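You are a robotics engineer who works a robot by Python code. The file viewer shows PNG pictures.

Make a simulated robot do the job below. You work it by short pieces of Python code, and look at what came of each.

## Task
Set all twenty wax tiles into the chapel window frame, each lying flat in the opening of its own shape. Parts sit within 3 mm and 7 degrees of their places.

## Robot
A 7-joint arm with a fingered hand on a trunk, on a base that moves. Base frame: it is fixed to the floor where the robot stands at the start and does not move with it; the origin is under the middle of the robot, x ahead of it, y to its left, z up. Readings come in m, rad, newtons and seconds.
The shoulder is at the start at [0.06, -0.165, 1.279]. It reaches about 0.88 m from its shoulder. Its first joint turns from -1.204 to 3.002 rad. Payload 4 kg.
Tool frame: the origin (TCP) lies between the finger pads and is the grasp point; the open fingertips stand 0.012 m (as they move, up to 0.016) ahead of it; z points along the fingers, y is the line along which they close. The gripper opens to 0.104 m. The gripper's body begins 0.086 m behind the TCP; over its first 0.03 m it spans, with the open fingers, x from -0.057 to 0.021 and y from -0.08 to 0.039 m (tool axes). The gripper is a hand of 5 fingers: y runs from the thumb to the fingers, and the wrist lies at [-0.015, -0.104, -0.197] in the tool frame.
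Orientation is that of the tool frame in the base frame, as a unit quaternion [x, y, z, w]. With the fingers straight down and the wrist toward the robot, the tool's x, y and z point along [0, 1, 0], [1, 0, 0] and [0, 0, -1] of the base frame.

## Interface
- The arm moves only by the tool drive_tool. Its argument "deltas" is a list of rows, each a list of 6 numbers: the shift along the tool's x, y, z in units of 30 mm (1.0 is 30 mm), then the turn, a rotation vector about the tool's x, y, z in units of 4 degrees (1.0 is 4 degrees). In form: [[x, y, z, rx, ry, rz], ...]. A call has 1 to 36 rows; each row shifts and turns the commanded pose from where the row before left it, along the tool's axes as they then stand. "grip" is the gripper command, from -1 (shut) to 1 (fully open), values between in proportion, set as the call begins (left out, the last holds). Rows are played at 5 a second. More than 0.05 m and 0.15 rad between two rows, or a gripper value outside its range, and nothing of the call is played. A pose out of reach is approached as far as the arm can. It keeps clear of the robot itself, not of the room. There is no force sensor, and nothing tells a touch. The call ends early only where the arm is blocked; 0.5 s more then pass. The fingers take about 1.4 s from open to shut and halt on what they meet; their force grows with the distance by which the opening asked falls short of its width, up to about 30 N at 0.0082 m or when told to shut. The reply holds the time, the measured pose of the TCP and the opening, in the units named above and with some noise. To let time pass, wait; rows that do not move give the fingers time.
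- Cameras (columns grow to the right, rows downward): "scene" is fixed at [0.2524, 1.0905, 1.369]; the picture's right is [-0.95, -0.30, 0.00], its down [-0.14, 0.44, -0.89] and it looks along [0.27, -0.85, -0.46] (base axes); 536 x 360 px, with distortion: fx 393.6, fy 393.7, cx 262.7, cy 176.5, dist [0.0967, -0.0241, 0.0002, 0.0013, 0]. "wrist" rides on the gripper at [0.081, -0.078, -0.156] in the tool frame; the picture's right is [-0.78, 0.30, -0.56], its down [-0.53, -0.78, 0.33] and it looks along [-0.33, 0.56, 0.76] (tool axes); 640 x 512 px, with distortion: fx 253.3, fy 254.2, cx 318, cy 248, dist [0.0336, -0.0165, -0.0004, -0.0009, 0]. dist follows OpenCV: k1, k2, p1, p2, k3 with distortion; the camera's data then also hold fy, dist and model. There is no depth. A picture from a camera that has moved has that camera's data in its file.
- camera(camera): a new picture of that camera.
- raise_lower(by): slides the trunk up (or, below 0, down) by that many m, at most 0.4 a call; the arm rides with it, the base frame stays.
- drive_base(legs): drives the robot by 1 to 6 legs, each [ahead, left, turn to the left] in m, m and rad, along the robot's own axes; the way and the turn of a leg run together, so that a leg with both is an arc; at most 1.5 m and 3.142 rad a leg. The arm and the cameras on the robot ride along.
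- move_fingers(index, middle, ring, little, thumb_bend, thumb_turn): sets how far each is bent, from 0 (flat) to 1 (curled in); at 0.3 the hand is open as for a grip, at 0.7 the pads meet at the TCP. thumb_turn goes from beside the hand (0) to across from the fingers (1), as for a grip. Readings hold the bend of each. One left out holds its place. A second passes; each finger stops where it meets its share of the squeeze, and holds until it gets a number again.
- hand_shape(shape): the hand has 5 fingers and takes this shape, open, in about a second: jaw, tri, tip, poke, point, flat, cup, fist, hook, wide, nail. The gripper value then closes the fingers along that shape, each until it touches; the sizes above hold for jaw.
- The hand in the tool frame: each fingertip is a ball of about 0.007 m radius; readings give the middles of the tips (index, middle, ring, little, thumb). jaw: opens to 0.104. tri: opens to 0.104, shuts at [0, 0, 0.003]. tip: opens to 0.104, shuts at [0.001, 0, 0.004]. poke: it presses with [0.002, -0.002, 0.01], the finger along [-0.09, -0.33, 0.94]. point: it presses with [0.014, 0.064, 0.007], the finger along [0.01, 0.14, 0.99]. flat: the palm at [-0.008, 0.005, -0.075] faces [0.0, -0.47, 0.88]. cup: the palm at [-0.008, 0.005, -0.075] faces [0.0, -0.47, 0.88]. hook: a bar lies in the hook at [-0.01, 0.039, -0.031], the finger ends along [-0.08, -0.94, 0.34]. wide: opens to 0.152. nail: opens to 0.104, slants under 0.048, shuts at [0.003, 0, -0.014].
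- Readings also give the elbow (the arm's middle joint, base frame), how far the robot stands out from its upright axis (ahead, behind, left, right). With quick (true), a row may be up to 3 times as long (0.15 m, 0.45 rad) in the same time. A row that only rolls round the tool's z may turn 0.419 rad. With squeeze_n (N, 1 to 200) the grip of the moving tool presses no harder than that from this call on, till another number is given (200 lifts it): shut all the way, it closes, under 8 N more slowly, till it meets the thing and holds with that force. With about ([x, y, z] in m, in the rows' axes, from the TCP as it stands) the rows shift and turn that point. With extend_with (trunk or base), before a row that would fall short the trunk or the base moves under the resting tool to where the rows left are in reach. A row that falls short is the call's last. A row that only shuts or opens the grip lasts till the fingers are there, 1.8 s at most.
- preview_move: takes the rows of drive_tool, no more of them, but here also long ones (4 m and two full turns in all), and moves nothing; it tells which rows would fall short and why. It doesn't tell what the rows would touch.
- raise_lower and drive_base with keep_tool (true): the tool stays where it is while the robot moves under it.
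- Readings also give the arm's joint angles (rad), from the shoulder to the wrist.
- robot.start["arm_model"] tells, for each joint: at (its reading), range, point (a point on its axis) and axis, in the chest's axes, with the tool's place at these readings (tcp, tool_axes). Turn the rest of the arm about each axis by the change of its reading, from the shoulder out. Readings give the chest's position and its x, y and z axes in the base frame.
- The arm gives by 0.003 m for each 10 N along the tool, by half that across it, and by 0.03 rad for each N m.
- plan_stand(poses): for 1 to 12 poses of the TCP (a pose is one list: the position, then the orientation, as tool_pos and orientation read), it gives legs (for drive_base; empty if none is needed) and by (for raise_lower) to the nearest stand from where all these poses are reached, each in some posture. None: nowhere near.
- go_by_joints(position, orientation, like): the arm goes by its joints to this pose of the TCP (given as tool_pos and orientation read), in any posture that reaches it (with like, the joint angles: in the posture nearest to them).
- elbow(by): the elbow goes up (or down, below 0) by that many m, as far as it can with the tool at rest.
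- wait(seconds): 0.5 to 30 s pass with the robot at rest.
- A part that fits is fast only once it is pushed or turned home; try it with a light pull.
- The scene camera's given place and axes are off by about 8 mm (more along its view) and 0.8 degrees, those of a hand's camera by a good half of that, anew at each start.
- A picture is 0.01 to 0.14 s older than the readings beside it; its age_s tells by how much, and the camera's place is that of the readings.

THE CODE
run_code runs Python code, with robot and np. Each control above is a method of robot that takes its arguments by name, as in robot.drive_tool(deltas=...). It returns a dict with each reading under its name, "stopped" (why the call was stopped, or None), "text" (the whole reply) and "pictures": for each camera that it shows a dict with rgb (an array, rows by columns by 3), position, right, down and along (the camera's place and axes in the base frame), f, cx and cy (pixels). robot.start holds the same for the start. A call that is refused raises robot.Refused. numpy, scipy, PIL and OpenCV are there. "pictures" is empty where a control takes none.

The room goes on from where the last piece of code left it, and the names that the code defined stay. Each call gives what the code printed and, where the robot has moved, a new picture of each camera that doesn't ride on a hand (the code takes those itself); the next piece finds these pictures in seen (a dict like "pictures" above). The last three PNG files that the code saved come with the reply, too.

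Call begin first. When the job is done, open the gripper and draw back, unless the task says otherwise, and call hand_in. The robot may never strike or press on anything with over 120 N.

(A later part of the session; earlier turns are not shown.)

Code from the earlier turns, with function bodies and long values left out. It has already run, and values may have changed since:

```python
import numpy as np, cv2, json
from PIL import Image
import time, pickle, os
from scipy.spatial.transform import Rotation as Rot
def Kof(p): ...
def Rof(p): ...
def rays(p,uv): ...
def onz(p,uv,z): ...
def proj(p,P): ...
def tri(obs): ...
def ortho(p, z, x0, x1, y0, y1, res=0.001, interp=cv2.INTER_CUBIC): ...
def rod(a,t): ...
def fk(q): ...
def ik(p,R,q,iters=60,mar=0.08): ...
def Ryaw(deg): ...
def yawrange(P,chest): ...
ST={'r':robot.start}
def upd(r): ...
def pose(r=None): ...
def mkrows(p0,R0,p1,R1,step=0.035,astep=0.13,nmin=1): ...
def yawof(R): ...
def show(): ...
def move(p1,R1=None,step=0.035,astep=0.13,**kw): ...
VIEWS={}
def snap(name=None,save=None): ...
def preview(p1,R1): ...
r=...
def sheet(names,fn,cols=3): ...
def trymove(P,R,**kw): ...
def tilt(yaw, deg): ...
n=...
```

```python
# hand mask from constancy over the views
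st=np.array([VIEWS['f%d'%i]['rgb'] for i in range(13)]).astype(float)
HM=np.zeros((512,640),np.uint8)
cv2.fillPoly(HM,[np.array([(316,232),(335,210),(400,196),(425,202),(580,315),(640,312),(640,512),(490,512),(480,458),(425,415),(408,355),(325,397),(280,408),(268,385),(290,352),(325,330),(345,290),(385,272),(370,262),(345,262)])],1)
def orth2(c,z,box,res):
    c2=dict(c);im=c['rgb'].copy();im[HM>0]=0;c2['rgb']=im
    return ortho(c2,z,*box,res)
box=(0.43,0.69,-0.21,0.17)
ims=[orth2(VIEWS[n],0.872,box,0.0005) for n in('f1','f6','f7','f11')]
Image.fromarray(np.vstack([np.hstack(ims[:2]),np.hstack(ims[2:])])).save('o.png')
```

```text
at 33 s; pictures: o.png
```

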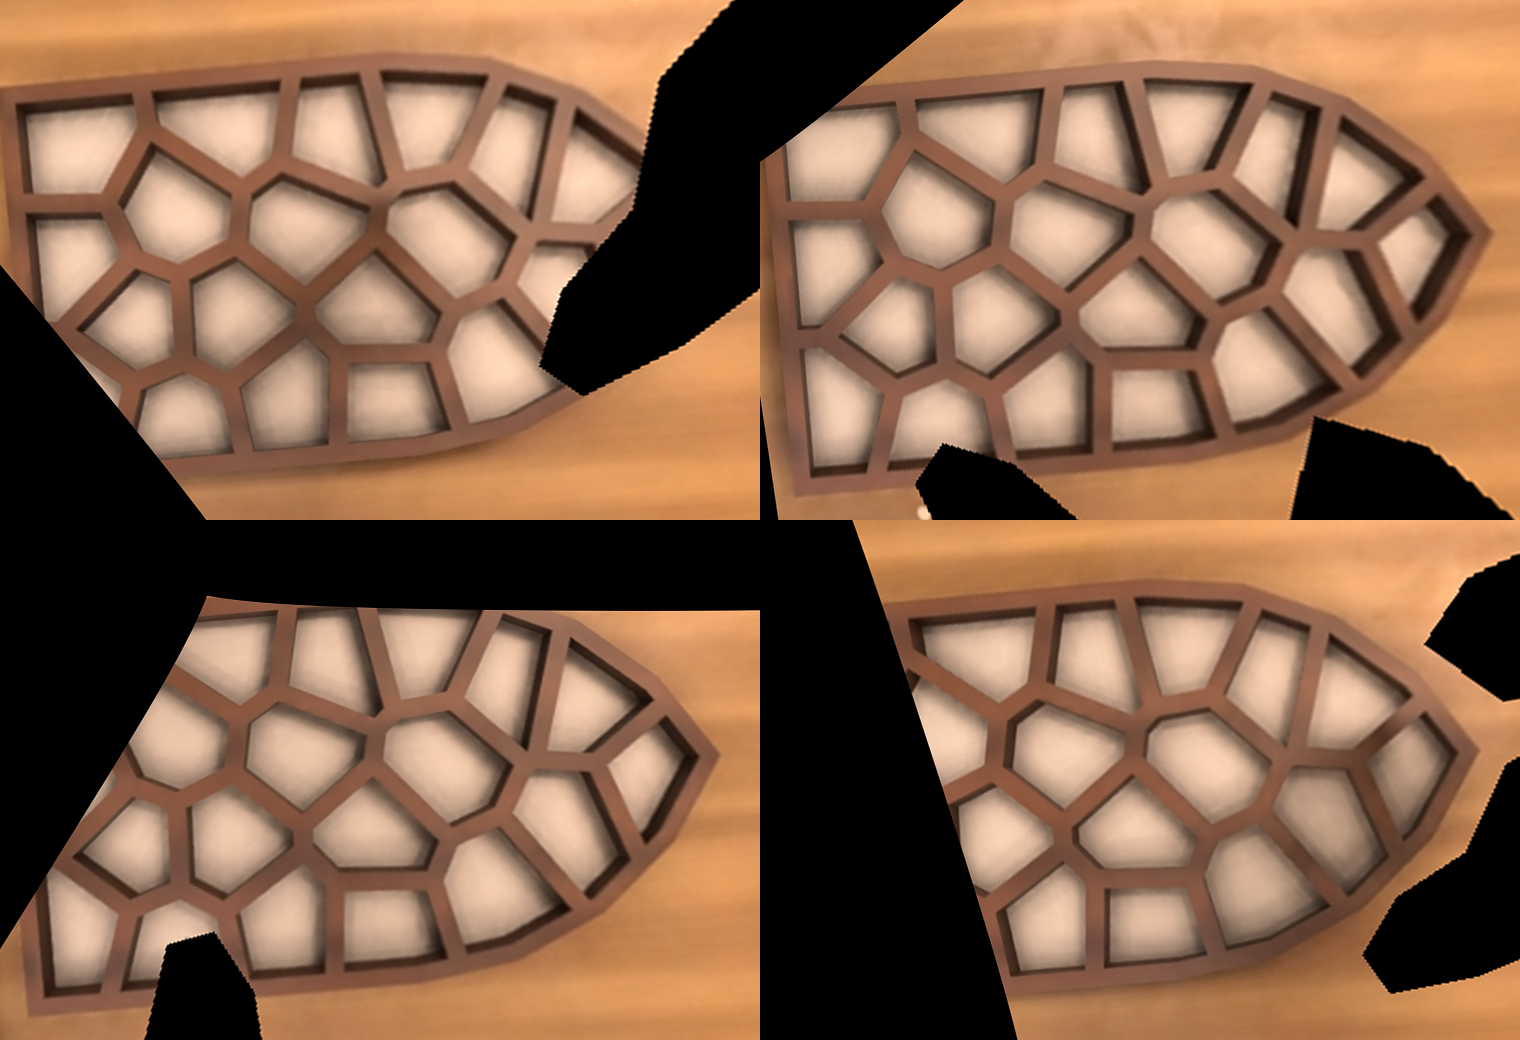

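```python
from scipy.optimize import least_squares
def corr(c,he,dw=None):
    # he: camera-frame correction (t3, r3); dw: world-frame correction about the camera
    R=Rof(c);U,_,Vt=np.linalg.svd(R);R=U@Vt
    o=np.array(c['position'])+R@he[:3];R=R@Rot.from_rotvec(he[3:6]).as_matrix()
    if dw is not None:
        o=o+dw[:3];R=Rot.from_rotvec(dw[3:6]).as_matrix()@R
    d=dict(c);d['position']=o;d['right'],d['down'],d['along']=R.T
    return d
def proj(p,P):
    P=np.asarray(P,float).reshape(-1,3)
    c=(P-p['position'])@Rof(p)
    x=c[:,0]/c[:,2];y=c[:,1]/c[:,2]
    k1,k2,p1,p2,k3=p['dist']; r2=x*x+y*y
    r2c=np.minimum(r2,3.2)
    f=1+k1*r2c+k2*r2c*r2c
    return np.c_[p['f']*(x*f+2*p1*x*y+p2*(r2+2*x*x))+p['cx'],p['fy']*(y*f+p1*(r2+2*y*y)+2*p2*x*y)+p['cy']]
res=0.0005
def px2w(uv,box,res): uv=np.asarray(uv,float).reshape(-1,2);return np.c_[box[1]-uv[:,1]*res,box[3]-uv[:,0]*res]
def w2px(xy,box,res): xy=np.asarray(xy,float);return np.c_[(box[3]-xy[:,1])/res,(box[1]-xy[:,0])/res]
names=['f%d'%i for i in range(13)]
O={n:cv2.cvtColor(orth2(VIEWS[n],0.876,box,res),cv2.COLOR_RGB2GRAY) for n in names}
sift=cv2.SIFT_create(contrastThreshold=0.02)
KP={n:sift.detectAndCompute(O[n],cv2.erode((O[n]>0).astype(np.uint8),np.ones((21,21)))) for n in names}
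M=[]
for i,a in enumerate(names):
    for b in names[i+1:]:
        m=cv2.BFMatcher(crossCheck=True).match(KP[a][1],KP[b][1])
        pa=np.array([KP[a][0][k.queryIdx].pt for k in m]);pb=np.array([KP[b][0][k.trainIdx].pt for k in m]);sz=np.array([KP[a][0][k.queryIdx].size for k in m])
        ok=(np.linalg.norm(pa-pb,axis=1)<25)&(sz<20)
        if ok.sum()<8: continue
        ua=proj(VIEWS[a],np.c_[px2w(pa[ok],box,res),np.full(ok.sum(),0.876)]);ub=proj(VIEWS[b],np.c_[px2w(pb[ok],box,res),np.full(ok.sum(),0.876)])
        M.append((a,b,ua,ub))
print(len(M),sum(len(m[2]) for m in M))
def f(x):
    C={n:corr(VIEWS[n],x[:6]) for n in names}
    return np.concatenate([(onz(C[a],ua,x[6])-onz(C[b],ub,x[6]))[:,:2].ravel()*1000 for a,b,ua,ub in M]+[x[:3]/0.004,x[3:6]/0.01])
s=least_squares(f,np.r_[np.zeros(6),0.876],loss='cauchy',f_scale=0.7,x_scale=0.01)
print(s.x,np.median(np.abs(s.fun)))
HE=s.x[:6];ZF=s.x[6]
ims=np.array([orth2(corr(VIEWS[n],HE),ZF,(0.43,0.69,-0.21,0.18),0.00025) for n in names]).astype(float)
ims[ims.sum(-1)==0]=np.nan
Image.fromarray(np.nan_to_num(np.nanmedian(ims,0)).astype(np.uint8)).save('o.png')
```

```text
52 1040
[ 1.48874448e-04 -3.86703969e-03 -3.73462628e-04 -8.65614038e-03
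  3.48026221e-05  1.34158827e-03  8.81395788e-01] 0.9911439745696748
at 33 s; pictures: o.png
```

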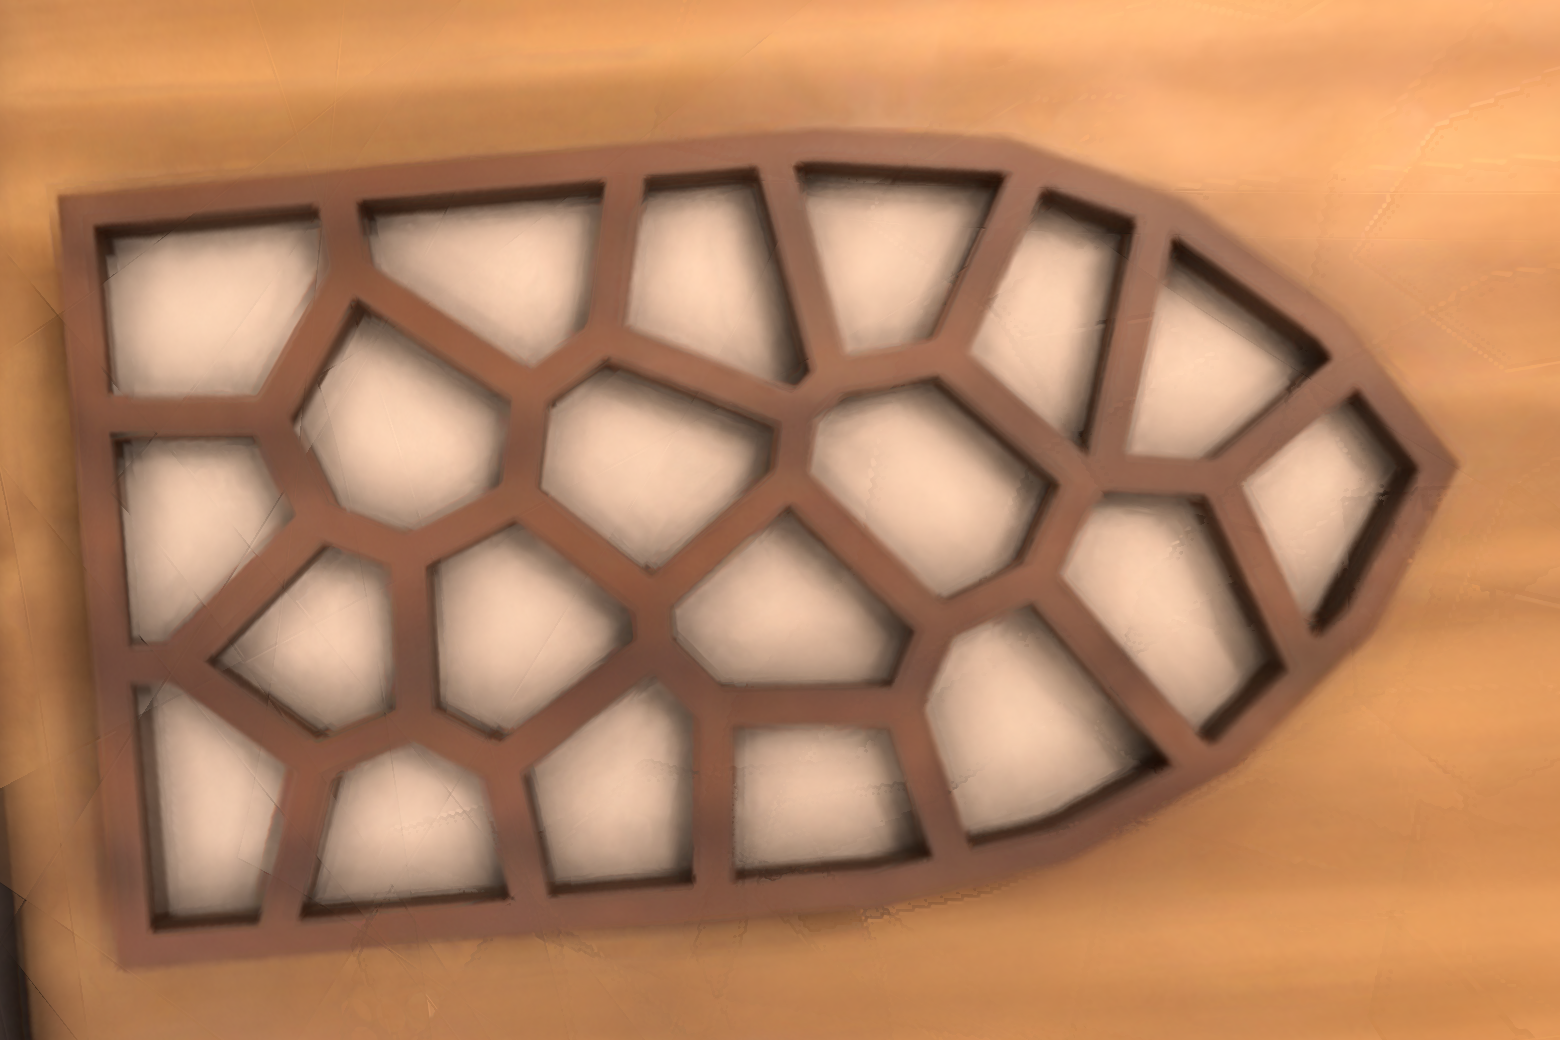

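```python
from scipy.ndimage import map_coordinates, gaussian_filter1d
from scipy.sparse import lil_matrix
bx=(0.43,0.69,-0.21,0.18)
LP=[[(96,227),(318,205),(323,275),(262,396),(108,396)],
[(358,201),(605,181),(591,324),(532,367),(364,266)],
[(644,176),(758,167),(808,372),(795,387),(625,323)],
[(796,163),(1006,173),(932,339),(843,355)],
[(1043,187),(1135,220),(1087,451),(969,354)],
[(1172,238),(1310,333),(1330,356),(1206,458),(1126,455)],
[(1357,388),(1417,467),(1340,613),(1314,636),(1241,484)],
[(1102,492),(1206,495),(1285,668),(1211,744),(1059,573)],
[(1032,602),(1169,765),(1058,825),(967,845),(923,708),(951,638)],
[(735,725),(891,724),(931,856),(880,866),(733,881)],
[(653,676),(695,715),(694,883),(550,895),(526,770)],
[(411,743),(487,780),(510,898),(300,917),(332,772)],
[(133,686),(167,681),(288,767),(261,920),(151,930)],
[(110,434),(258,434),(294,519),(164,642),(130,645)],
[(356,298),(511,399),(502,484),(412,531),(334,508),(294,421)],
[(609,359),(777,424),(773,473),(652,572),(540,488),(548,404)],
[(846,394),(938,377),(1058,483),(1024,565),(945,601),(809,474),(814,418)],
[(790,505),(915,630),(893,686),(720,684),(674,642),(673,606)],
[(515,521),(635,610),(635,640),(500,740),(435,708),(427,567)],
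[(327,545),(391,568),(396,709),(322,738),(208,661)]]
def area(P): return 0.5*np.sum(P[:,0]*np.roll(P[:,1],-1)-P[:,1]*np.roll(P[:,0],-1))
def ccw(P): return P if area(P)>0 else P[::-1].copy()
def cen(P):
    Q=np.roll(P,-1,0);c=P[:,0]*Q[:,1]-Q[:,0]*P[:,1]
    return ((P+Q)*c[:,None]).sum(0)/(3*c.sum())
def normals(P):
    d=np.roll(P,-1,0)-P;L=np.linalg.norm(d,axis=1);d=d/L[:,None]
    return np.c_[d[:,1],-d[:,0]],L   # outward for ccw
OP=[ccw(px2w(l,bx,0.00025)) for l in LP]
def Z(P,z): return np.c_[P,np.full(len(P),z)]
def profiles(c,img,A,B,z,rng,mask,sp=0.003,end=0.0025):
    # samples along edge A->B on plane z; returns image points, image normals (outward), profile
    L=np.linalg.norm(B-A);d=(B-A)/L;n=np.array([d[1],-d[0]])
    k=int((L-2*end)/sp)+1
    if L<2*end: return None
    t=np.linspace(end,L-end,k) if k>1 else np.array([L/2])
    P=A+t[:,None]*d
    if (((Z(P,z)-c['position'])@c['along'])<0.03).any(): return None
    u=proj(c,Z(P,z));ut=proj(c,Z(P+d*0.001,z))-u;un=proj(c,Z(P+n*0.001,z))-u
    ut/=np.linalg.norm(ut,axis=1,keepdims=True);nn=np.c_[ut[:,1],-ut[:,0]];nn*=np.sign((nn*un).sum(1))[:,None]
    sc=(nn*un).sum(1) # px per mm
    ok=(u[:,0]>6)&(u[:,0]<633)&(u[:,1]>6)&(u[:,1]<505)
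    ui=np.clip(u.round().astype(int),0,[639,511]);ok&=mask[ui[:,1],ui[:,0]]==0
    if not ok.any(): return None
    u,ut,nn,sc,P=u[ok],ut[ok],nn[ok],sc[ok],P[ok]
    s=np.arange(-rng-1.5,rng+1.51,0.25)
    pr=0
    for o in(-1,0,1):
        g=u[:,None,:]+s[None,:,None]*nn[:,None,:]+o*ut[:,None,:]
        if img.ndim==2: pr=pr+map_coordinates(img,[g[...,1],g[...,0]],order=1)/3
        else: pr=pr+np.stack([map_coordinates(img[...,k],[g[...,1],g[...,0]],order=1) for k in range(img.shape[2])],-1)/3
    return u,nn,sc,s,pr,P
def peak(s,g,rng):
    g=np.where(np.abs(s)[None,:]<=rng,g,-1e9);i=g.argmax(1);r=np.arange(len(g))
    a,b,cc=g[r,i-1],g[r,i],g[r,i+1];ok=(a>-1e8)&(cc>-1e8)
    off=np.where(ok,0.5*(a-cc)/np.minimum(a-2*b+cc,-1e-9),0)
    return s[i]+0.25*off,b,ok
DEP=0.008
def frame_edges(c,polys,z,rng=3,mask=None,which=None):
    mask=HM if mask is None else mask
    img=c['rgb'].astype(np.float32).mean(2);out=[]
    for i,P in enumerate(polys):
        if which is not None and i not in which: continue
        N,L=normals(P)
        for j in range(len(P)):
            r=profiles(c,img,P[j],P[(j+1)%len(P)],z,rng,mask)
            if r is None: continue
            u,nn,sc,s,pr,Pw=r
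            wall=-((proj(c,Z(Pw,z-DEP))-u)*nn).sum(1)  # px of wall seen inside
            g=gaussian_filter1d(pr,2,axis=1,order=1)*4
            sg=np.where(wall>0,1,-1)
            d,st,ok=peak(s,g*sg[:,None],rng)
            ok&=((wall>2.5)|(wall<-0.3))&(st>6)&(sc>0.45)
            for k in np.where(ok)[0]: out.append((i,j,*(u[k]+d[k]*nn[k]),sc[k],sg[k]))
    return np.array(out).reshape(-1,6)
def ba(names,polys,HE,ZF,DW,rng,sig=(0.0005,0.001)):
    E={n:frame_edges(corr(VIEWS[n],HE,DW[n]),polys,ZF,rng) for n in names}
    off=np.cumsum([0]+[len(P) for P in polys]);V0=np.vstack(polys);nv=len(V0)
    idx={}
    for n in names:
        e=E[n];i=e[:,0].astype(int);j=e[:,1].astype(int);ln=np.diff(off)[i]
        uv=e[:,2:4].reshape(-1,1,2);nm=cv2.undistortPoints(uv,Kof(VIEWS[n]),VIEWS[n]['dist']).reshape(-1,2)
        idx[n]=(off[i]+j,off[i]+(j+1)%ln,np.c_[nm,np.ones(len(nm))],e[:,4],e[:,5])
    def f(x):
        V=x[9:9+2*nv].reshape(-1,2);dw=x[9+2*nv:].reshape(-1,6);r=[]
        for k,n in enumerate(names):
            c=corr(VIEWS[n],x[:6],dw[k]);a,b,d,sc,sg=idx[n]
            d=d@Rof(c).T;X=c['position'][:2]+d[:,:2]*((x[6]-c['position'][2])/d[:,2])[:,None]
            t=V[b]-V[a];t/=np.linalg.norm(t,axis=1,keepdims=True)
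            r.append((((X-V[a])*np.c_[t[:,1],-t[:,0]]).sum(1)*1000*sc-x[7]*(sg>0)*1000)/0.5)
        return np.concatenate(r+[x[:3]/0.004,x[3:6]/0.01,(V-V0).ravel()/0.001,(dw/np.repeat(sig,3)).ravel(),[x[8]*100]])
    x0=np.r_[HE,ZF,0,0,V0.ravel(),np.array([DW[n] for n in names]).ravel()]
    s=least_squares(f,x0,loss='soft_l1',x_scale=0.001,max_nfev=8)
    x=s.x;V=x[9:9+2*nv].reshape(-1,2);ne=sum(len(e) for e in E.values())
    print('n',ne,'med px',np.median(np.abs(s.fun[:ne]))*0.5,'HE',np.round(x[:6]*1000,2),'z',x[6],'bias',x[7]*1000)
    return [V[off[i]:off[i+1]] for i in range(len(polys))],x[:6],x[6],{n:x[9+2*nv:].reshape(-1,6)[k] for k,n in enumerate(names)}
DW={n:np.zeros(6) for n in names}
t0=time.time()
for rng in(4,3,2):
    OP,HE,ZF,DW=ba(names,OP,HE,ZF,DW,rng)
print(time.time()-t0)
for n in names: print(n,np.round(DW[n]*1000,2))
```

```text
n 5576 med px 0.10593311859008415 HE [ 0.41 -3.81  0.21 -8.27 -1.5   1.65] z 0.8817107483077965 bias 0.3211920075285455
n 5622 med px 0.06274756674763167 HE [ 1.39 -3.06  1.57 -7.17 -7.05  3.17] z 0.881376277413631 bias -0.01726669180965653
n 5615 med px 0.05951736846417512 HE [ 1.27 -3.26  1.29 -7.52 -6.26  2.57] z 0.8816881662318085 bias -0.02918433611031185
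34.913190603256226
f0 [ 0.48 -0.27 -0.02 -0.19  0.15 -0.  ]
f1 [-0.39 -1.49 -0.52 -0.82  0.95  0.76]
f2 [ 0.45 -0.08  0.12  0.06 -2.16  0.53]
f3 [-0.36 -0.47 -0.45  0.47  0.14 -1.79]
f4 [-0.34  1.44  0.76 -0.46  0.52  0.32]
f5 [ 0.4  -0.05 -0.2  -0.24 -0.57 -1.09]
f6 [-0.2  -0.43 -0.94 -0.14  0.33  0.4 ]
f7 [ 1.27  0.36  0.27  0.15 -0.1   1.74]
f8 [ 0.39 -0.16  0.58  0.52 -0.02  0.05]
f9 [-0.3  -0.75 -0.51 -1.2   0.74 -0.49]
f10 [-0.62 -0.3   0.69 -0.05  0.12 -0.03]
f11 [-0.23  0.3   0.56  0.43  0.36 -0.75]
f12 [ 0.8   0.31 -0.25  0.55 -0.15 -0.17]
at 33 s; pictures: none, as the robot has not moved
```

```python
OP,HE,ZF,DW=ba(names,OP,HE,ZF,DW,2,sig=(0.0007,0.001))
ims=np.array([orth2(corr(VIEWS[n],HE,DW[n]),ZF,bx,0.00025) for n in names]).astype(float)
ims[ims.sum(-1)==0]=np.nan
im=np.nan_to_num(np.nanmedian(ims,0)).astype(np.uint8)
def drawpoly(im,uv,col=(0,255,0),th=1): cv2.polylines(im,[np.round(np.asarray(uv)*16).astype(np.int32)],True,col,th,cv2.LINE_AA,4)
for i,P in enumerate(OP):
    drawpoly(im,w2px(P,bx,0.00025));cv2.putText(im,str(i),tuple(int(v) for v in w2px([cen(P)],bx,0.00025)[0]),0,1,(0,0,255),2)
    print(i,np.round(cen(P),4),round(area(P)*1e6),np.round(normals(P)[1]*1000,1))
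Image.fromarray(im).save('o.png')
# depth
ds=np.arange(0.002,0.016,0.00025);acc=np.zeros(len(ds));cnt=0
for n in names:
    c=corr(VIEWS[n],HE,DW[n]);img=c['rgb'].astype(np.float32).mean(2)
    for P in OP:
        N,L=normals(P)
        for j in range(len(P)):
            if L[j]<0.03: continue
            m=(P[j]+P[(j+1)%len(P)])/2
            u=proj(c,np.c_[np.tile(m,(len(ds),1)),ZF-ds])
            v=(c['position'][:2]-m)@-N[j]/(c['position'][2]-ZF)
            if v<0.35 or u.min()<5 or u[:,0].max()>634 or u[:,1].max()>506 or HM[int(u[0,1]),int(u[0,0])]: continue
            acc+=map_coordinates(img,[u[:,1],u[:,0]],order=1);cnt+=1
g=np.gradient(acc/cnt);print(cnt,ds[g.argmax()],np.round(g,1))
```

```text
n 5631 med px 0.05919114502914746 HE [ 1.26 -3.25  1.25 -7.4  -6.23  2.48] z 0.8817575628442403 bias -0.02772557420700104
0 [0.6151 0.1287] 2314 [37.5 36.9 15.9 56.6 43.5]
1 [0.6251 0.0562] 1918 [49.  17.6 36.8 62.8 14.9]
2 [0.621  0.0014] 1767 [45.5  6.9 52.4 28.2 37.3]
3 [ 0.6286 -0.0429] 1692 [22.  45.8 53.7 50.1]
4 [ 0.6118 -0.0841] 1621 [40.4 60.3 25.1 45. ]
5 [ 0.5995 -0.123 ] 1622 [22.2 39.5  7.2 43.5 56.1]
6 [ 0.5642 -0.1522] 1433 [43.1 10.5 40.3 25.6 37.2]
7 [ 0.5387 -0.1135] 2012 [56.8 28.1 44.2 28.8 21.6]
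8 [ 0.5077 -0.0772] 2256 [18.6 37.2 22.  33.5 52.8 22. ]
9 [ 0.4898 -0.0252] 1662 [36.5 14.3 34.3 39.4 38.8]
10 [0.4908 0.025 ] 1813 [32.  36.5 42.1 15.7 41.1]
11 [0.4806 0.0784] 1685 [36.5 53.7 31.4 19.8 22.3]
12 [0.4874 0.1283] 1838 [27.1 38.9 39.  10.1 59.7]
13 [0.5593 0.1324] 1718 [10.3 44.9 23.  36.5 52.8]
14 [0.5836 0.0802] 2074 [24.9 20.1 26.6 21.6 46.6 33.6]
15 [0.575 0.018] 2030 [22.3 35.8 40.3 11.5 45.8 18. ]
16 [ 0.5695 -0.0529] 2203 [13.2 46.7 22.5 22.3 40.8 23.8  9.8]
17 [ 0.5358 -0.0175] 1821 [ 7.9 18.1 42.  15.7 44.8 39.2]
18 [0.5327 0.051 ] 1895 [36.3 18.5 42.6  7.2 37.4 25.2]
19 [0.5289 0.0997] 1491 [34.9 21.1 35.4 17.9 41.6]
115 0.010500000000000008 [-1.7 -1.6 -1.3 -1.1 -0.9 -0.7 -0.6 -0.5 -0.4 -0.3 -0.3 -0.3 -0.3 -0.2
 -0.2 -0.2 -0.1 -0.   0.1  0.2  0.4  0.7  1.   1.4  1.8  2.2  2.7  3.2
  3.7  4.2  4.6  5.   5.3  5.6  5.6  5.5  5.3  4.9  4.4  3.8  3.3  2.9
  2.5  2.2  1.8  1.5  1.3  1.1  0.9  0.8  0.8  0.8  0.8  0.8  0.8  0.8]
at 33 s; pictures: o.png
```

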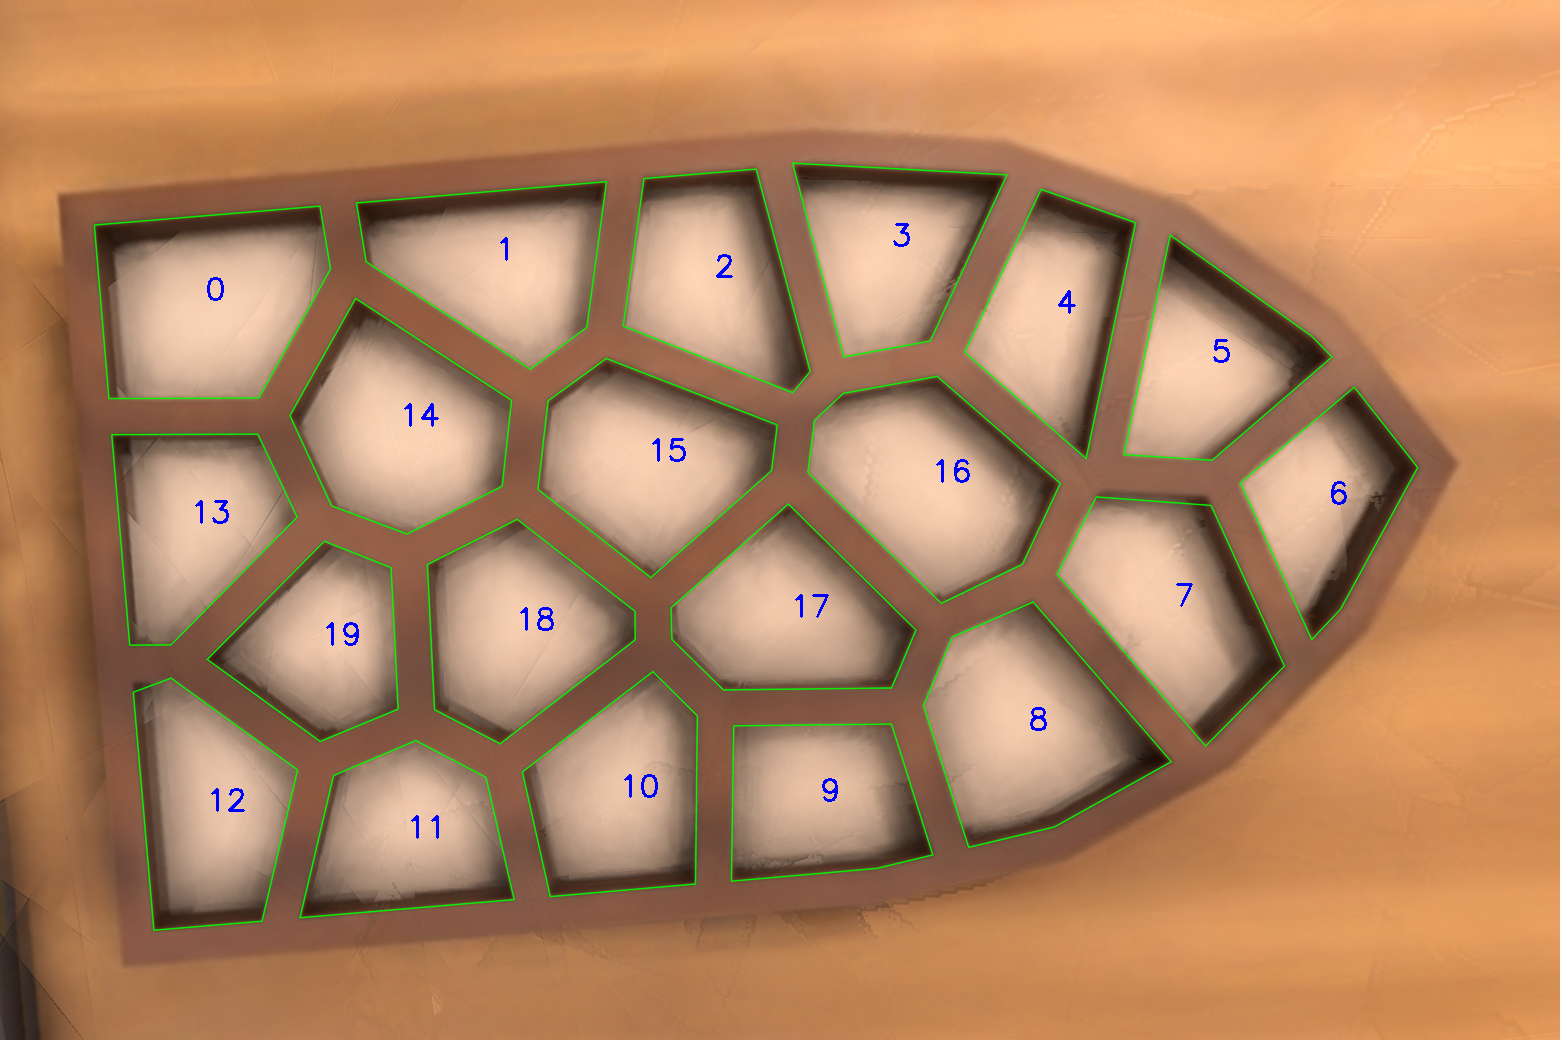

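```python
DEP=0.010
pickle.dump((OP,HE,ZF,DW),open('frame.pkl','wb'))
n=0
for P,R in [((0.56,0.12,0.98),Ryaw(-10)),((0.50,0.15,0.97),Ryaw(-10))]:
    if trymove(P,R): snap('t%d'%n);n+=1
r=upd(robot.drive_base(legs=[[0.03,0.3,0]]));print(r['text'])
snap('t%d'%n);n+=1
sheet(['t%d'%i for i in range(n)],'sh.png')
```

```text
p [0.5587 0.1201 0.9779] yaw -10.1 z [ 0.  0. -1.] w 0.1035 q [1.66, 0.03, -2.044, 1.539, -2.145, 1.246, -1.227] t 34.5
p [0.5019 0.1479 0.9706] yaw -10.1 z [ 0.  0. -1.] w 0.1035 q [1.623, -0.028, -2.009, 1.648, -2.185, 1.372, -1.096] t 36.4
clock: 39.6
tool_pos: [0.5328, 0.452, 0.9707]
orientation: [0.767, 0.642, 0.0, 0.0]
grip_width: 0.1035
shape: jaw
bend: [0.3, 0.3, 0.3, 0.3, 0.3, 0.97]
fingertips: [[0.0062, 0.058, 0.0026], [-0.0103, 0.0579, 0.0045], [-0.0284, 0.0592, 0.0001], [-0.0428, 0.0576, -0.0188], [0.0, -0.0596, 0.0016]]
joint angles: [1.623, -0.028, -2.009, 1.648, -2.185, 1.37, -1.096]
elbow: [0.4281, 0.166, 1.304]
trunk travel left (down, up): [-0.791, 0.119]
robot x, y, heading: [0.0317, 0.3004, -0.003]
stands out: [0.577, 0.24, 0.24, 0.24]
chest position: [0.0329, 0.3037, 1.2966]
chest axes: [[1.0, 0.0001, -0.0029], [-0.0001, 1.0, 0.0002], [0.0029, -0.0002, 1.0]]
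at 40 s; pictures: scene, sh.png
```

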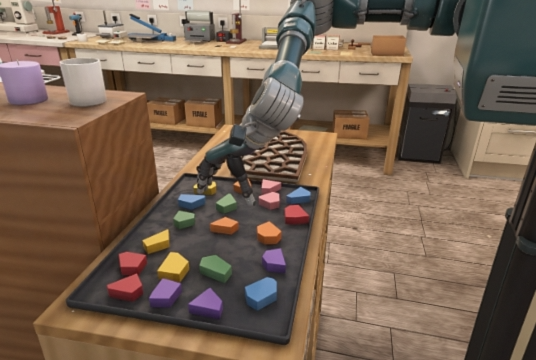

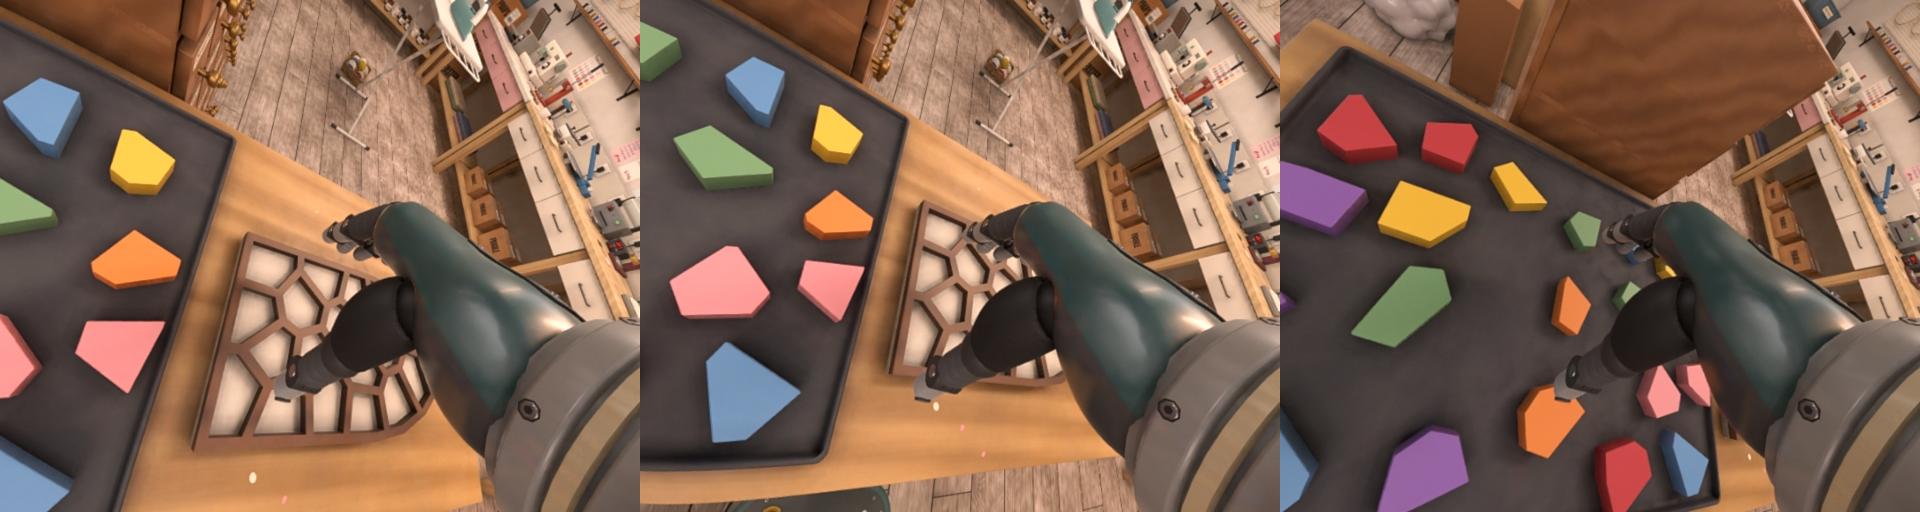

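```python
for P,R in [((0.50,0.55,0.98),Ryaw(0)),((0.60,0.55,0.98),Ryaw(0)),((0.55,0.52,0.98),Ryaw(-45)),((0.48,0.42,0.98),Ryaw(-45)),((0.50,0.36,0.97),Ryaw(-10)),((0.62,0.36,0.97),Ryaw(-10)),((0.56,0.28,0.97),Ryaw(-50)),((0.48,0.3,0.98),Ryaw(-90)),((0.52,0.18,0.97),Ryaw(-70)),((0.60,0.2,0.97),Ryaw(-10)),((0.55,0.05,0.97),Ryaw(-10)),((0.55,-0.08,0.97),Ryaw(-30))]:
    if trymove(P,R): snap('t%d'%n);n+=1
sheet(['t%d'%i for i in range(3,n)],'sh.png')
```

```text
p [0.5004 0.5494 0.9791] yaw -0.5 z [ 0.  0. -1.] w 0.1035 q [1.414, -0.187, -1.761, 1.492, -2.358, 1.52, -1.356] t 41.3
p [0.5994 0.5495 0.9812] yaw 0.2 z [-0.003 -0.003 -1.   ] w 0.1035 q [1.37, -0.199, -1.63, 1.166, -2.391, 1.379, -1.67] t 43.0
p [0.5477 0.52   0.9781] yaw -44.6 z [-0.001  0.002 -1.   ] w 0.1035 q [1.318, -0.333, -1.602, 1.082, -2.34, 1.878, -1.002] t 45.8
p [0.4801 0.4195 0.9794] yaw -45.1 z [ 0.003  0.003 -1.   ] w 0.1035 q [1.342, -0.017, -1.669, 1.681, -2.22, 2.014, -0.717] t 47.7
p [0.5024 0.3607 0.9709] yaw -10.0 z [-0.003  0.003 -1.   ] w 0.1035 q [1.555, 0.283, -1.906, 1.983, -2.334, 1.518, -1.127] t 50.4
p [0.6188 0.359  0.9689] yaw -10.0 z [ 0.004 -0.005 -1.   ] w 0.1035 q [1.56, 0.253, -1.888, 1.6, -2.274, 1.297, -1.408] t 52.1
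p [0.5599 0.2818 0.9715] yaw -50.2 z [ 0.001  0.003 -1.   ] w 0.1035 q [1.518, 0.318, -1.836, 1.737, -2.138, 1.752, -0.805] t 54.2
p [0.4781 0.2993 0.9778] yaw -90.1 z [ 0.004 -0.004 -1.   ] w 0.1035 q [1.511, 0.154, -1.901, 1.662, -1.693, 1.888, -0.035] t 56.2
p [0.5229 0.1819 0.9707] yaw -70.4 z [-0.002 -0.002 -1.   ] w 0.1035 q [1.71, 0.443, -2.14, 1.871, -1.901, 1.63, -0.442] t 58.0
p [0.5978 0.2003 0.9703] yaw -9.7 z [ 0.002  0.001 -1.   ] w 0.1035 q [1.784, 0.609, -2.22, 1.881, -2.318, 1.028, -1.353] t 60.8
p [0.5489 0.0489 0.9712] yaw -9.8 z [ 0.002  0.004 -1.   ] w 0.1035 q [1.772, 1.14, -2.171, 2.051, -2.405, 0.953, -1.7] t 62.8
p [ 0.5511 -0.0798  0.9707] yaw -30.4 z [ 0.001 -0.002 -1.   ] w 0.1035 q [1.761, 1.311, -2.136, 1.904, -2.354, 1.009, -1.688] t 64.6
at 65 s; pictures: scene
```

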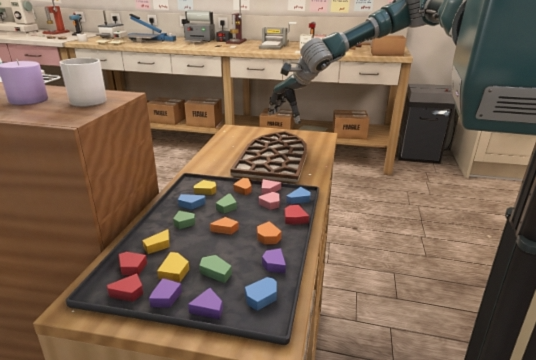

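```python
print(os.path.getsize('sh.png'))
tn=['t%d'%i for i in range(n)]
def locframe(c,polys=None,mask=None,which=None,dw=None,verbose=True,rngs=(5,3,2,2),sig=(0.003,0.002)):
    polys=polys or OP
    dw=np.zeros(6) if dw is None else dw.copy()
    for rng in rngs:
        e=frame_edges(corr(c,HE,dw),polys,ZF,rng,mask,which)
        if len(e)<20: return None
        A=np.array([polys[int(i)][int(j)] for i,j in e[:,:2]]);B=np.array([polys[int(i)][(int(j)+1)%len(polys[int(i)])] for i,j in e[:,:2]])
        t=B-A;t/=np.linalg.norm(t,axis=1,keepdims=True);nn=np.c_[t[:,1],-t[:,0]]
        def f(x):
            X=onz(corr(c,HE,x),e[:,2:4],ZF)[:,:2]
            return np.r_[((X-A)*nn).sum(1)*1000*e[:,4]/0.3,x/np.repeat(sig,3)]
        s=least_squares(f,dw,loss='cauchy',x_scale=0.001);dw=s.x
    if verbose:print('frame n',len(e),'med %.3f'%(np.median(np.abs(s.fun[:-6]))*0.3),'dw',np.round(dw*1000,2))
    return dw
for k in('t0','t1','t11','t12','t13','t14'): print(k,end=' ');locframe(VIEWS[k])
tb=(0.33,0.79,0.15,0.72)
# height by photo consistency
for z in np.arange(0.874,0.896,0.002):
    ims=np.array([orth2(corr(VIEWS[k],HE),z,tb,0.001) for k in tn]).astype(float)
    ims[ims.sum(-1)==0]=np.nan
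    md=np.nanmedian(ims,0);m=np.nan_to_num(md.max(-1)-md.min(-1))>45
    m[:,:30]=0;m[:,-40:]=0;m[:50]=0;m[-60:]=0
    print(round(z,3),np.nanmean(np.abs(ims-md)[:,m]))
```

```text
5175542
t0 frame n 442 med 0.058 dw [ 0.77 -0.37 -0.55  0.48 -2.35  0.72]
t1 frame n 220 med 0.058 dw [ 0.45 -1.12 -0.77  0.3  -0.54  0.16]
t11 frame n 418 med 0.070 dw [ 0.45 -0.47 -0.79 -0.41 -0.73 -2.94]
t12 frame n 392 med 0.051 dw [ 0.04 -1.76  0.08 -0.25 -3.36  2.06]
t13 frame n 448 med 0.055 dw [-0.93  1.   -0.11 -1.22 -2.21  0.87]
t14 frame n 492 med 0.066 dw [-1.05 -0.04 -0.23 -0.91 -0.22  0.35]
code14:24: RuntimeWarning: All-NaN slice encountered
  md=np.nanmedian(ims,0);m=np.nan_to_num(md.max(-1)-md.min(-1))>45
0.874 17.190669967687192
0.876 16.011401943287726
0.878 14.833325881520766
0.88 13.686823786725844
0.882 12.755677971666179
0.884 12.017488761623254
0.886 11.87572027704843
0.888 12.967665470401844
0.89 14.523243064729193
0.892 16.096865984659768
0.894 17.639997000355393
0.896 19.034306955948153
at 65 s; pictures: none, as the robot has not moved
```

```python
import warnings;warnings.filterwarnings('ignore')
ZT=0.8855
ims=np.array([orth2(corr(VIEWS[k],HE),ZT,tb,0.0004) for k in tn]).astype(np.float32)
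ims[ims.sum(-1)==0]=np.nan
TM=np.nan_to_num(np.nanmedian(ims,0)).astype(np.uint8)
Image.fromarray(TM).save('o.png')
```

```text
at 65 s; pictures: o.png
```

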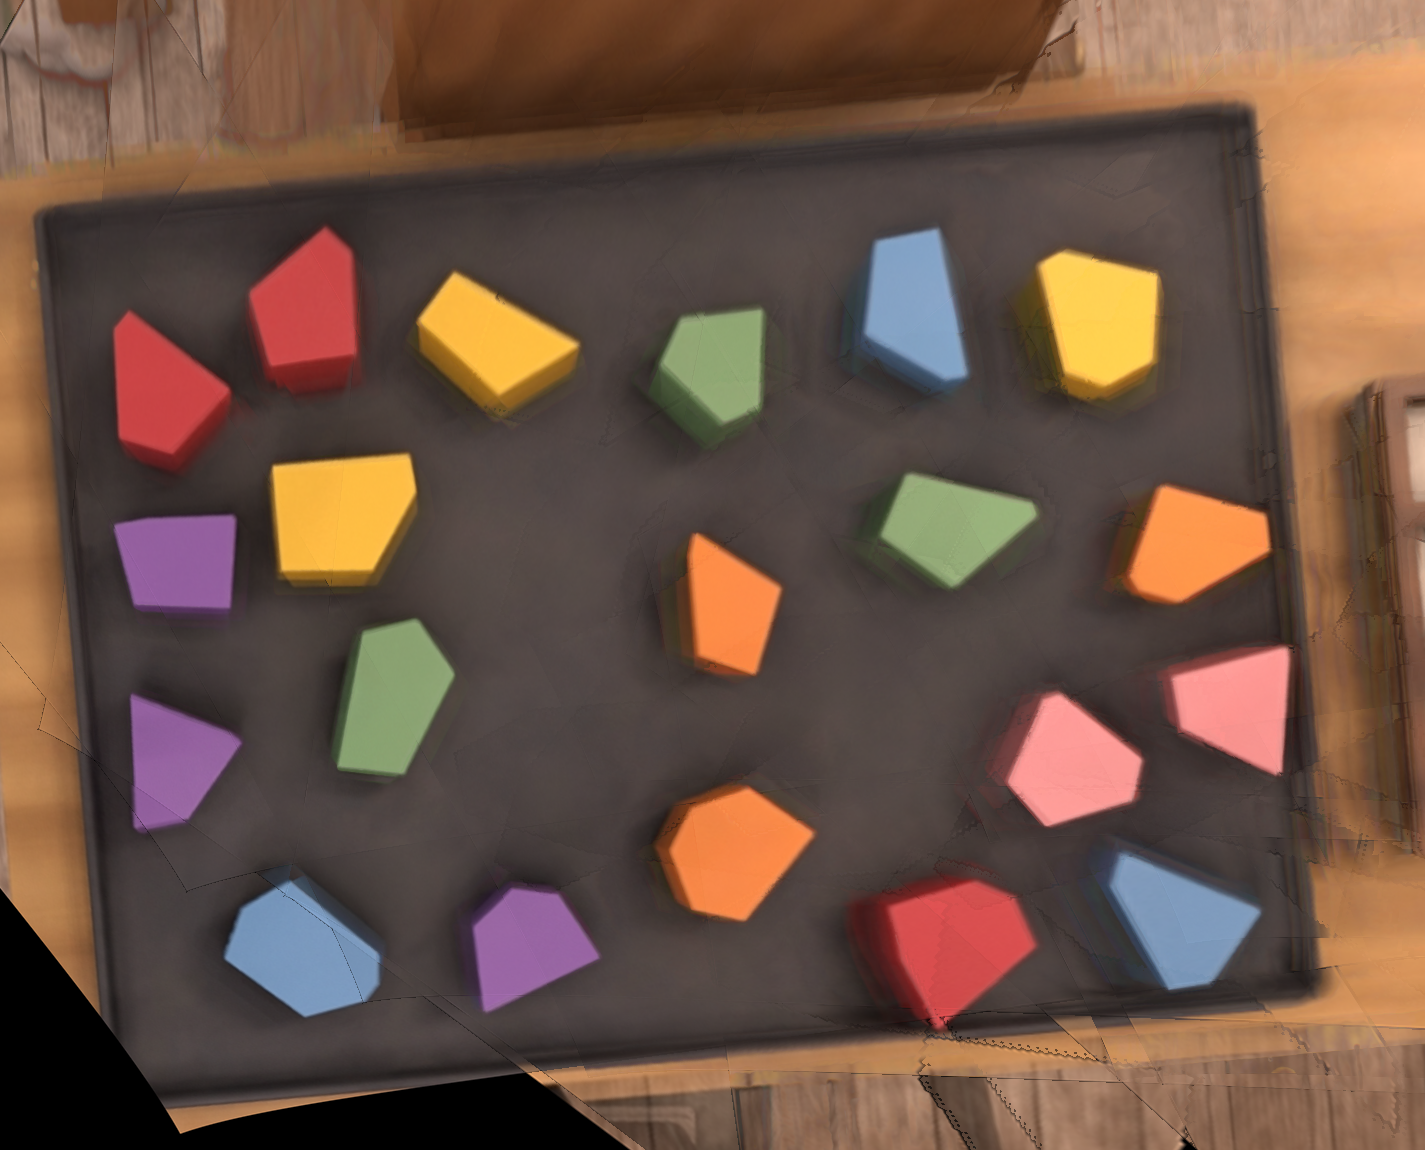

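```python
LT=[('red',[(129,311),(230,391),(173,456),(119,437),(114,327)]),
('red',[(326,227),(352,251),(357,353),(266,366),(250,293)]),
('yellow',[(454,271),(579,344),(501,392),(418,322)]),
('green',[(680,316),(764,308),(760,404),(722,424),(659,368)]),
('blue',[(875,240),(938,228),(966,376),(950,383),(864,329)]),
('yellow',[(1037,265),(1062,250),(1158,272),(1154,360),(1102,388),(1062,371)]),
('purple',[(115,524),(145,518),(235,515),(231,608),(135,604)]),
('yellow',[(271,465),(410,454),(416,490),(372,571),(280,571)]),
('orange',[(696,533),(781,587),(754,674),(696,660),(688,554)]),
('green',[(910,473),(1030,500),(1037,519),(952,584),(881,537)]),
('orange',[(1163,485),(1267,513),(1270,551),(1180,602),(1148,600),(1127,577)]),
('purple',[(132,695),(241,739),(188,820),(138,827)]),
('green',[(364,631),(416,619),(454,674),(404,774),(337,768)]),
('pink',[(1169,678),(1289,646),(1281,774),(1179,725)]),
('pink',[(1045,698),(1060,691),(1143,762),(1135,800),(1046,826),(1008,767)]),
('orange',[(746,786),(815,831),(744,920),(692,911),(668,852),(691,808)]),
('blue',[(290,879),(380,959),(378,984),(363,1001),(304,1017),(225,958),(241,910)]),
('purple',[(511,886),(556,889),(599,958),(484,1011),(473,923)]),
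('red',[(886,901),(975,881),(1014,896),(1037,944),(941,1025),(906,966)]),
('blue',[(1125,851),(1261,911),(1210,984),(1169,990),(1108,887)])]
TP0=[ccw(px2w(l,tb,0.0004)) for c,l in LT]
TH=np.radians(np.arange(360));U=np.c_[np.cos(TH),np.sin(TH)]
def supp(P): return ((P-cen(P))@U.T).max(0)
def R2(a): return np.array([[np.cos(a),-np.sin(a)],[np.sin(a),np.cos(a)]])
def inset(P,d):
    N,L=normals(P);h=(N*P).sum(1)-d
    keep=list(range(len(P)))
    while True:
        V=np.array([np.linalg.solve(np.array([N[keep[k-1]],N[keep[k]]]),[h[keep[k-1]],h[keep[k]]]) for k in range(len(keep))])
        t=np.roll(V,-1,0)-V;ln=(t*np.c_[-N[keep][:,1],N[keep][:,0]]).sum(1)
        if ln.min()>0: return V
        keep.pop(int(ln.argmin()))
from scipy.optimize import linear_sum_assignment
for cl in(0.001,0.0015,0.002,0.0025):
    SO=[supp(inset(P,cl)) for P in OP]
    C=np.zeros((20,20));A=np.zeros((20,20));Cm=np.zeros((20,20))
    for i,T in enumerate(TP0):
        s=supp(T)
        for j in range(20):
            e=[np.sqrt(np.mean((np.roll(SO[j],k)-s)**2)) for k in range(360)];C[i,j]=min(e)*1000;A[i,j]=np.argmin(e)
            Cm[i,j]=min(np.sqrt(np.mean((np.roll(SO[j],k)-s[::-1])**2)) for k in range(0,360,2))*1000
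    a,b=linear_sum_assignment(C);print(cl,C[a,b].mean())
    if cl==0.002:
        ASG=b;AA=A
        for i in range(20): print(i,LT[i][0],'->',b[i],'err %.2f next %.2f mirror %.2f'%(C[i,b[i]],np.sort(C[i])[1],Cm[i].min()),'rot',A[i,b[i]])
```

```text
0.001 0.6232238496498994
0.0015 1.0683878227460517
0.002 1.6265795682037385
0 red -> 13 err 1.52 next 1.92 mirror 2.07 rot 227.0
1 red -> 10 err 1.59 next 2.08 mirror 1.87 rot 3.0
2 yellow -> 4 err 1.53 next 1.53 mirror 2.53 rot 73.0
3 green -> 19 err 1.59 next 1.59 mirror 1.84 rot 223.0
4 blue -> 12 err 1.63 next 2.78 mirror 2.51 rot 186.0
5 yellow -> 15 err 1.82 next 1.82 mirror 2.41 rot 125.0
6 purple -> 9 err 1.51 next 2.18 mirror 2.31 rot 177.0
7 yellow -> 0 err 1.80 next 3.95 mirror 3.92 rot 0.0
8 orange -> 6 err 1.94 next 1.53 mirror 2.15 rot 212.0
9 green -> 2 err 1.28 next 1.68 mirror 2.26 rot 62.0
10 orange -> 17 err 1.85 next 2.43 mirror 2.30 rot 29.0
11 purple -> 5 err 1.21 next 2.06 mirror 2.12 rot 15.0
12 green -> 7 err 1.79 next 3.31 mirror 3.02 rot 308.0
13 pink -> 3 err 1.81 next 2.21 mirror 2.30 rot 270.0
14 pink -> 18 err 1.60 next 1.60 mirror 2.16 rot 101.0
15 orange -> 14 err 1.60 next 2.66 mirror 2.22 rot 265.0
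16 blue -> 16 err 1.49 next 1.79 mirror 2.58 rot 184.0
17 purple -> 11 err 1.65 next 2.16 mirror 1.82 rot 20.0
18 red -> 8 err 1.64 next 2.86 mirror 2.39 rot 269.0
19 blue -> 1 err 1.67 next 3.14 mirror 2.73 rot 332.0
0.0025 2.2125750857268778
at 65 s; pictures: none, as the robot has not moved
```

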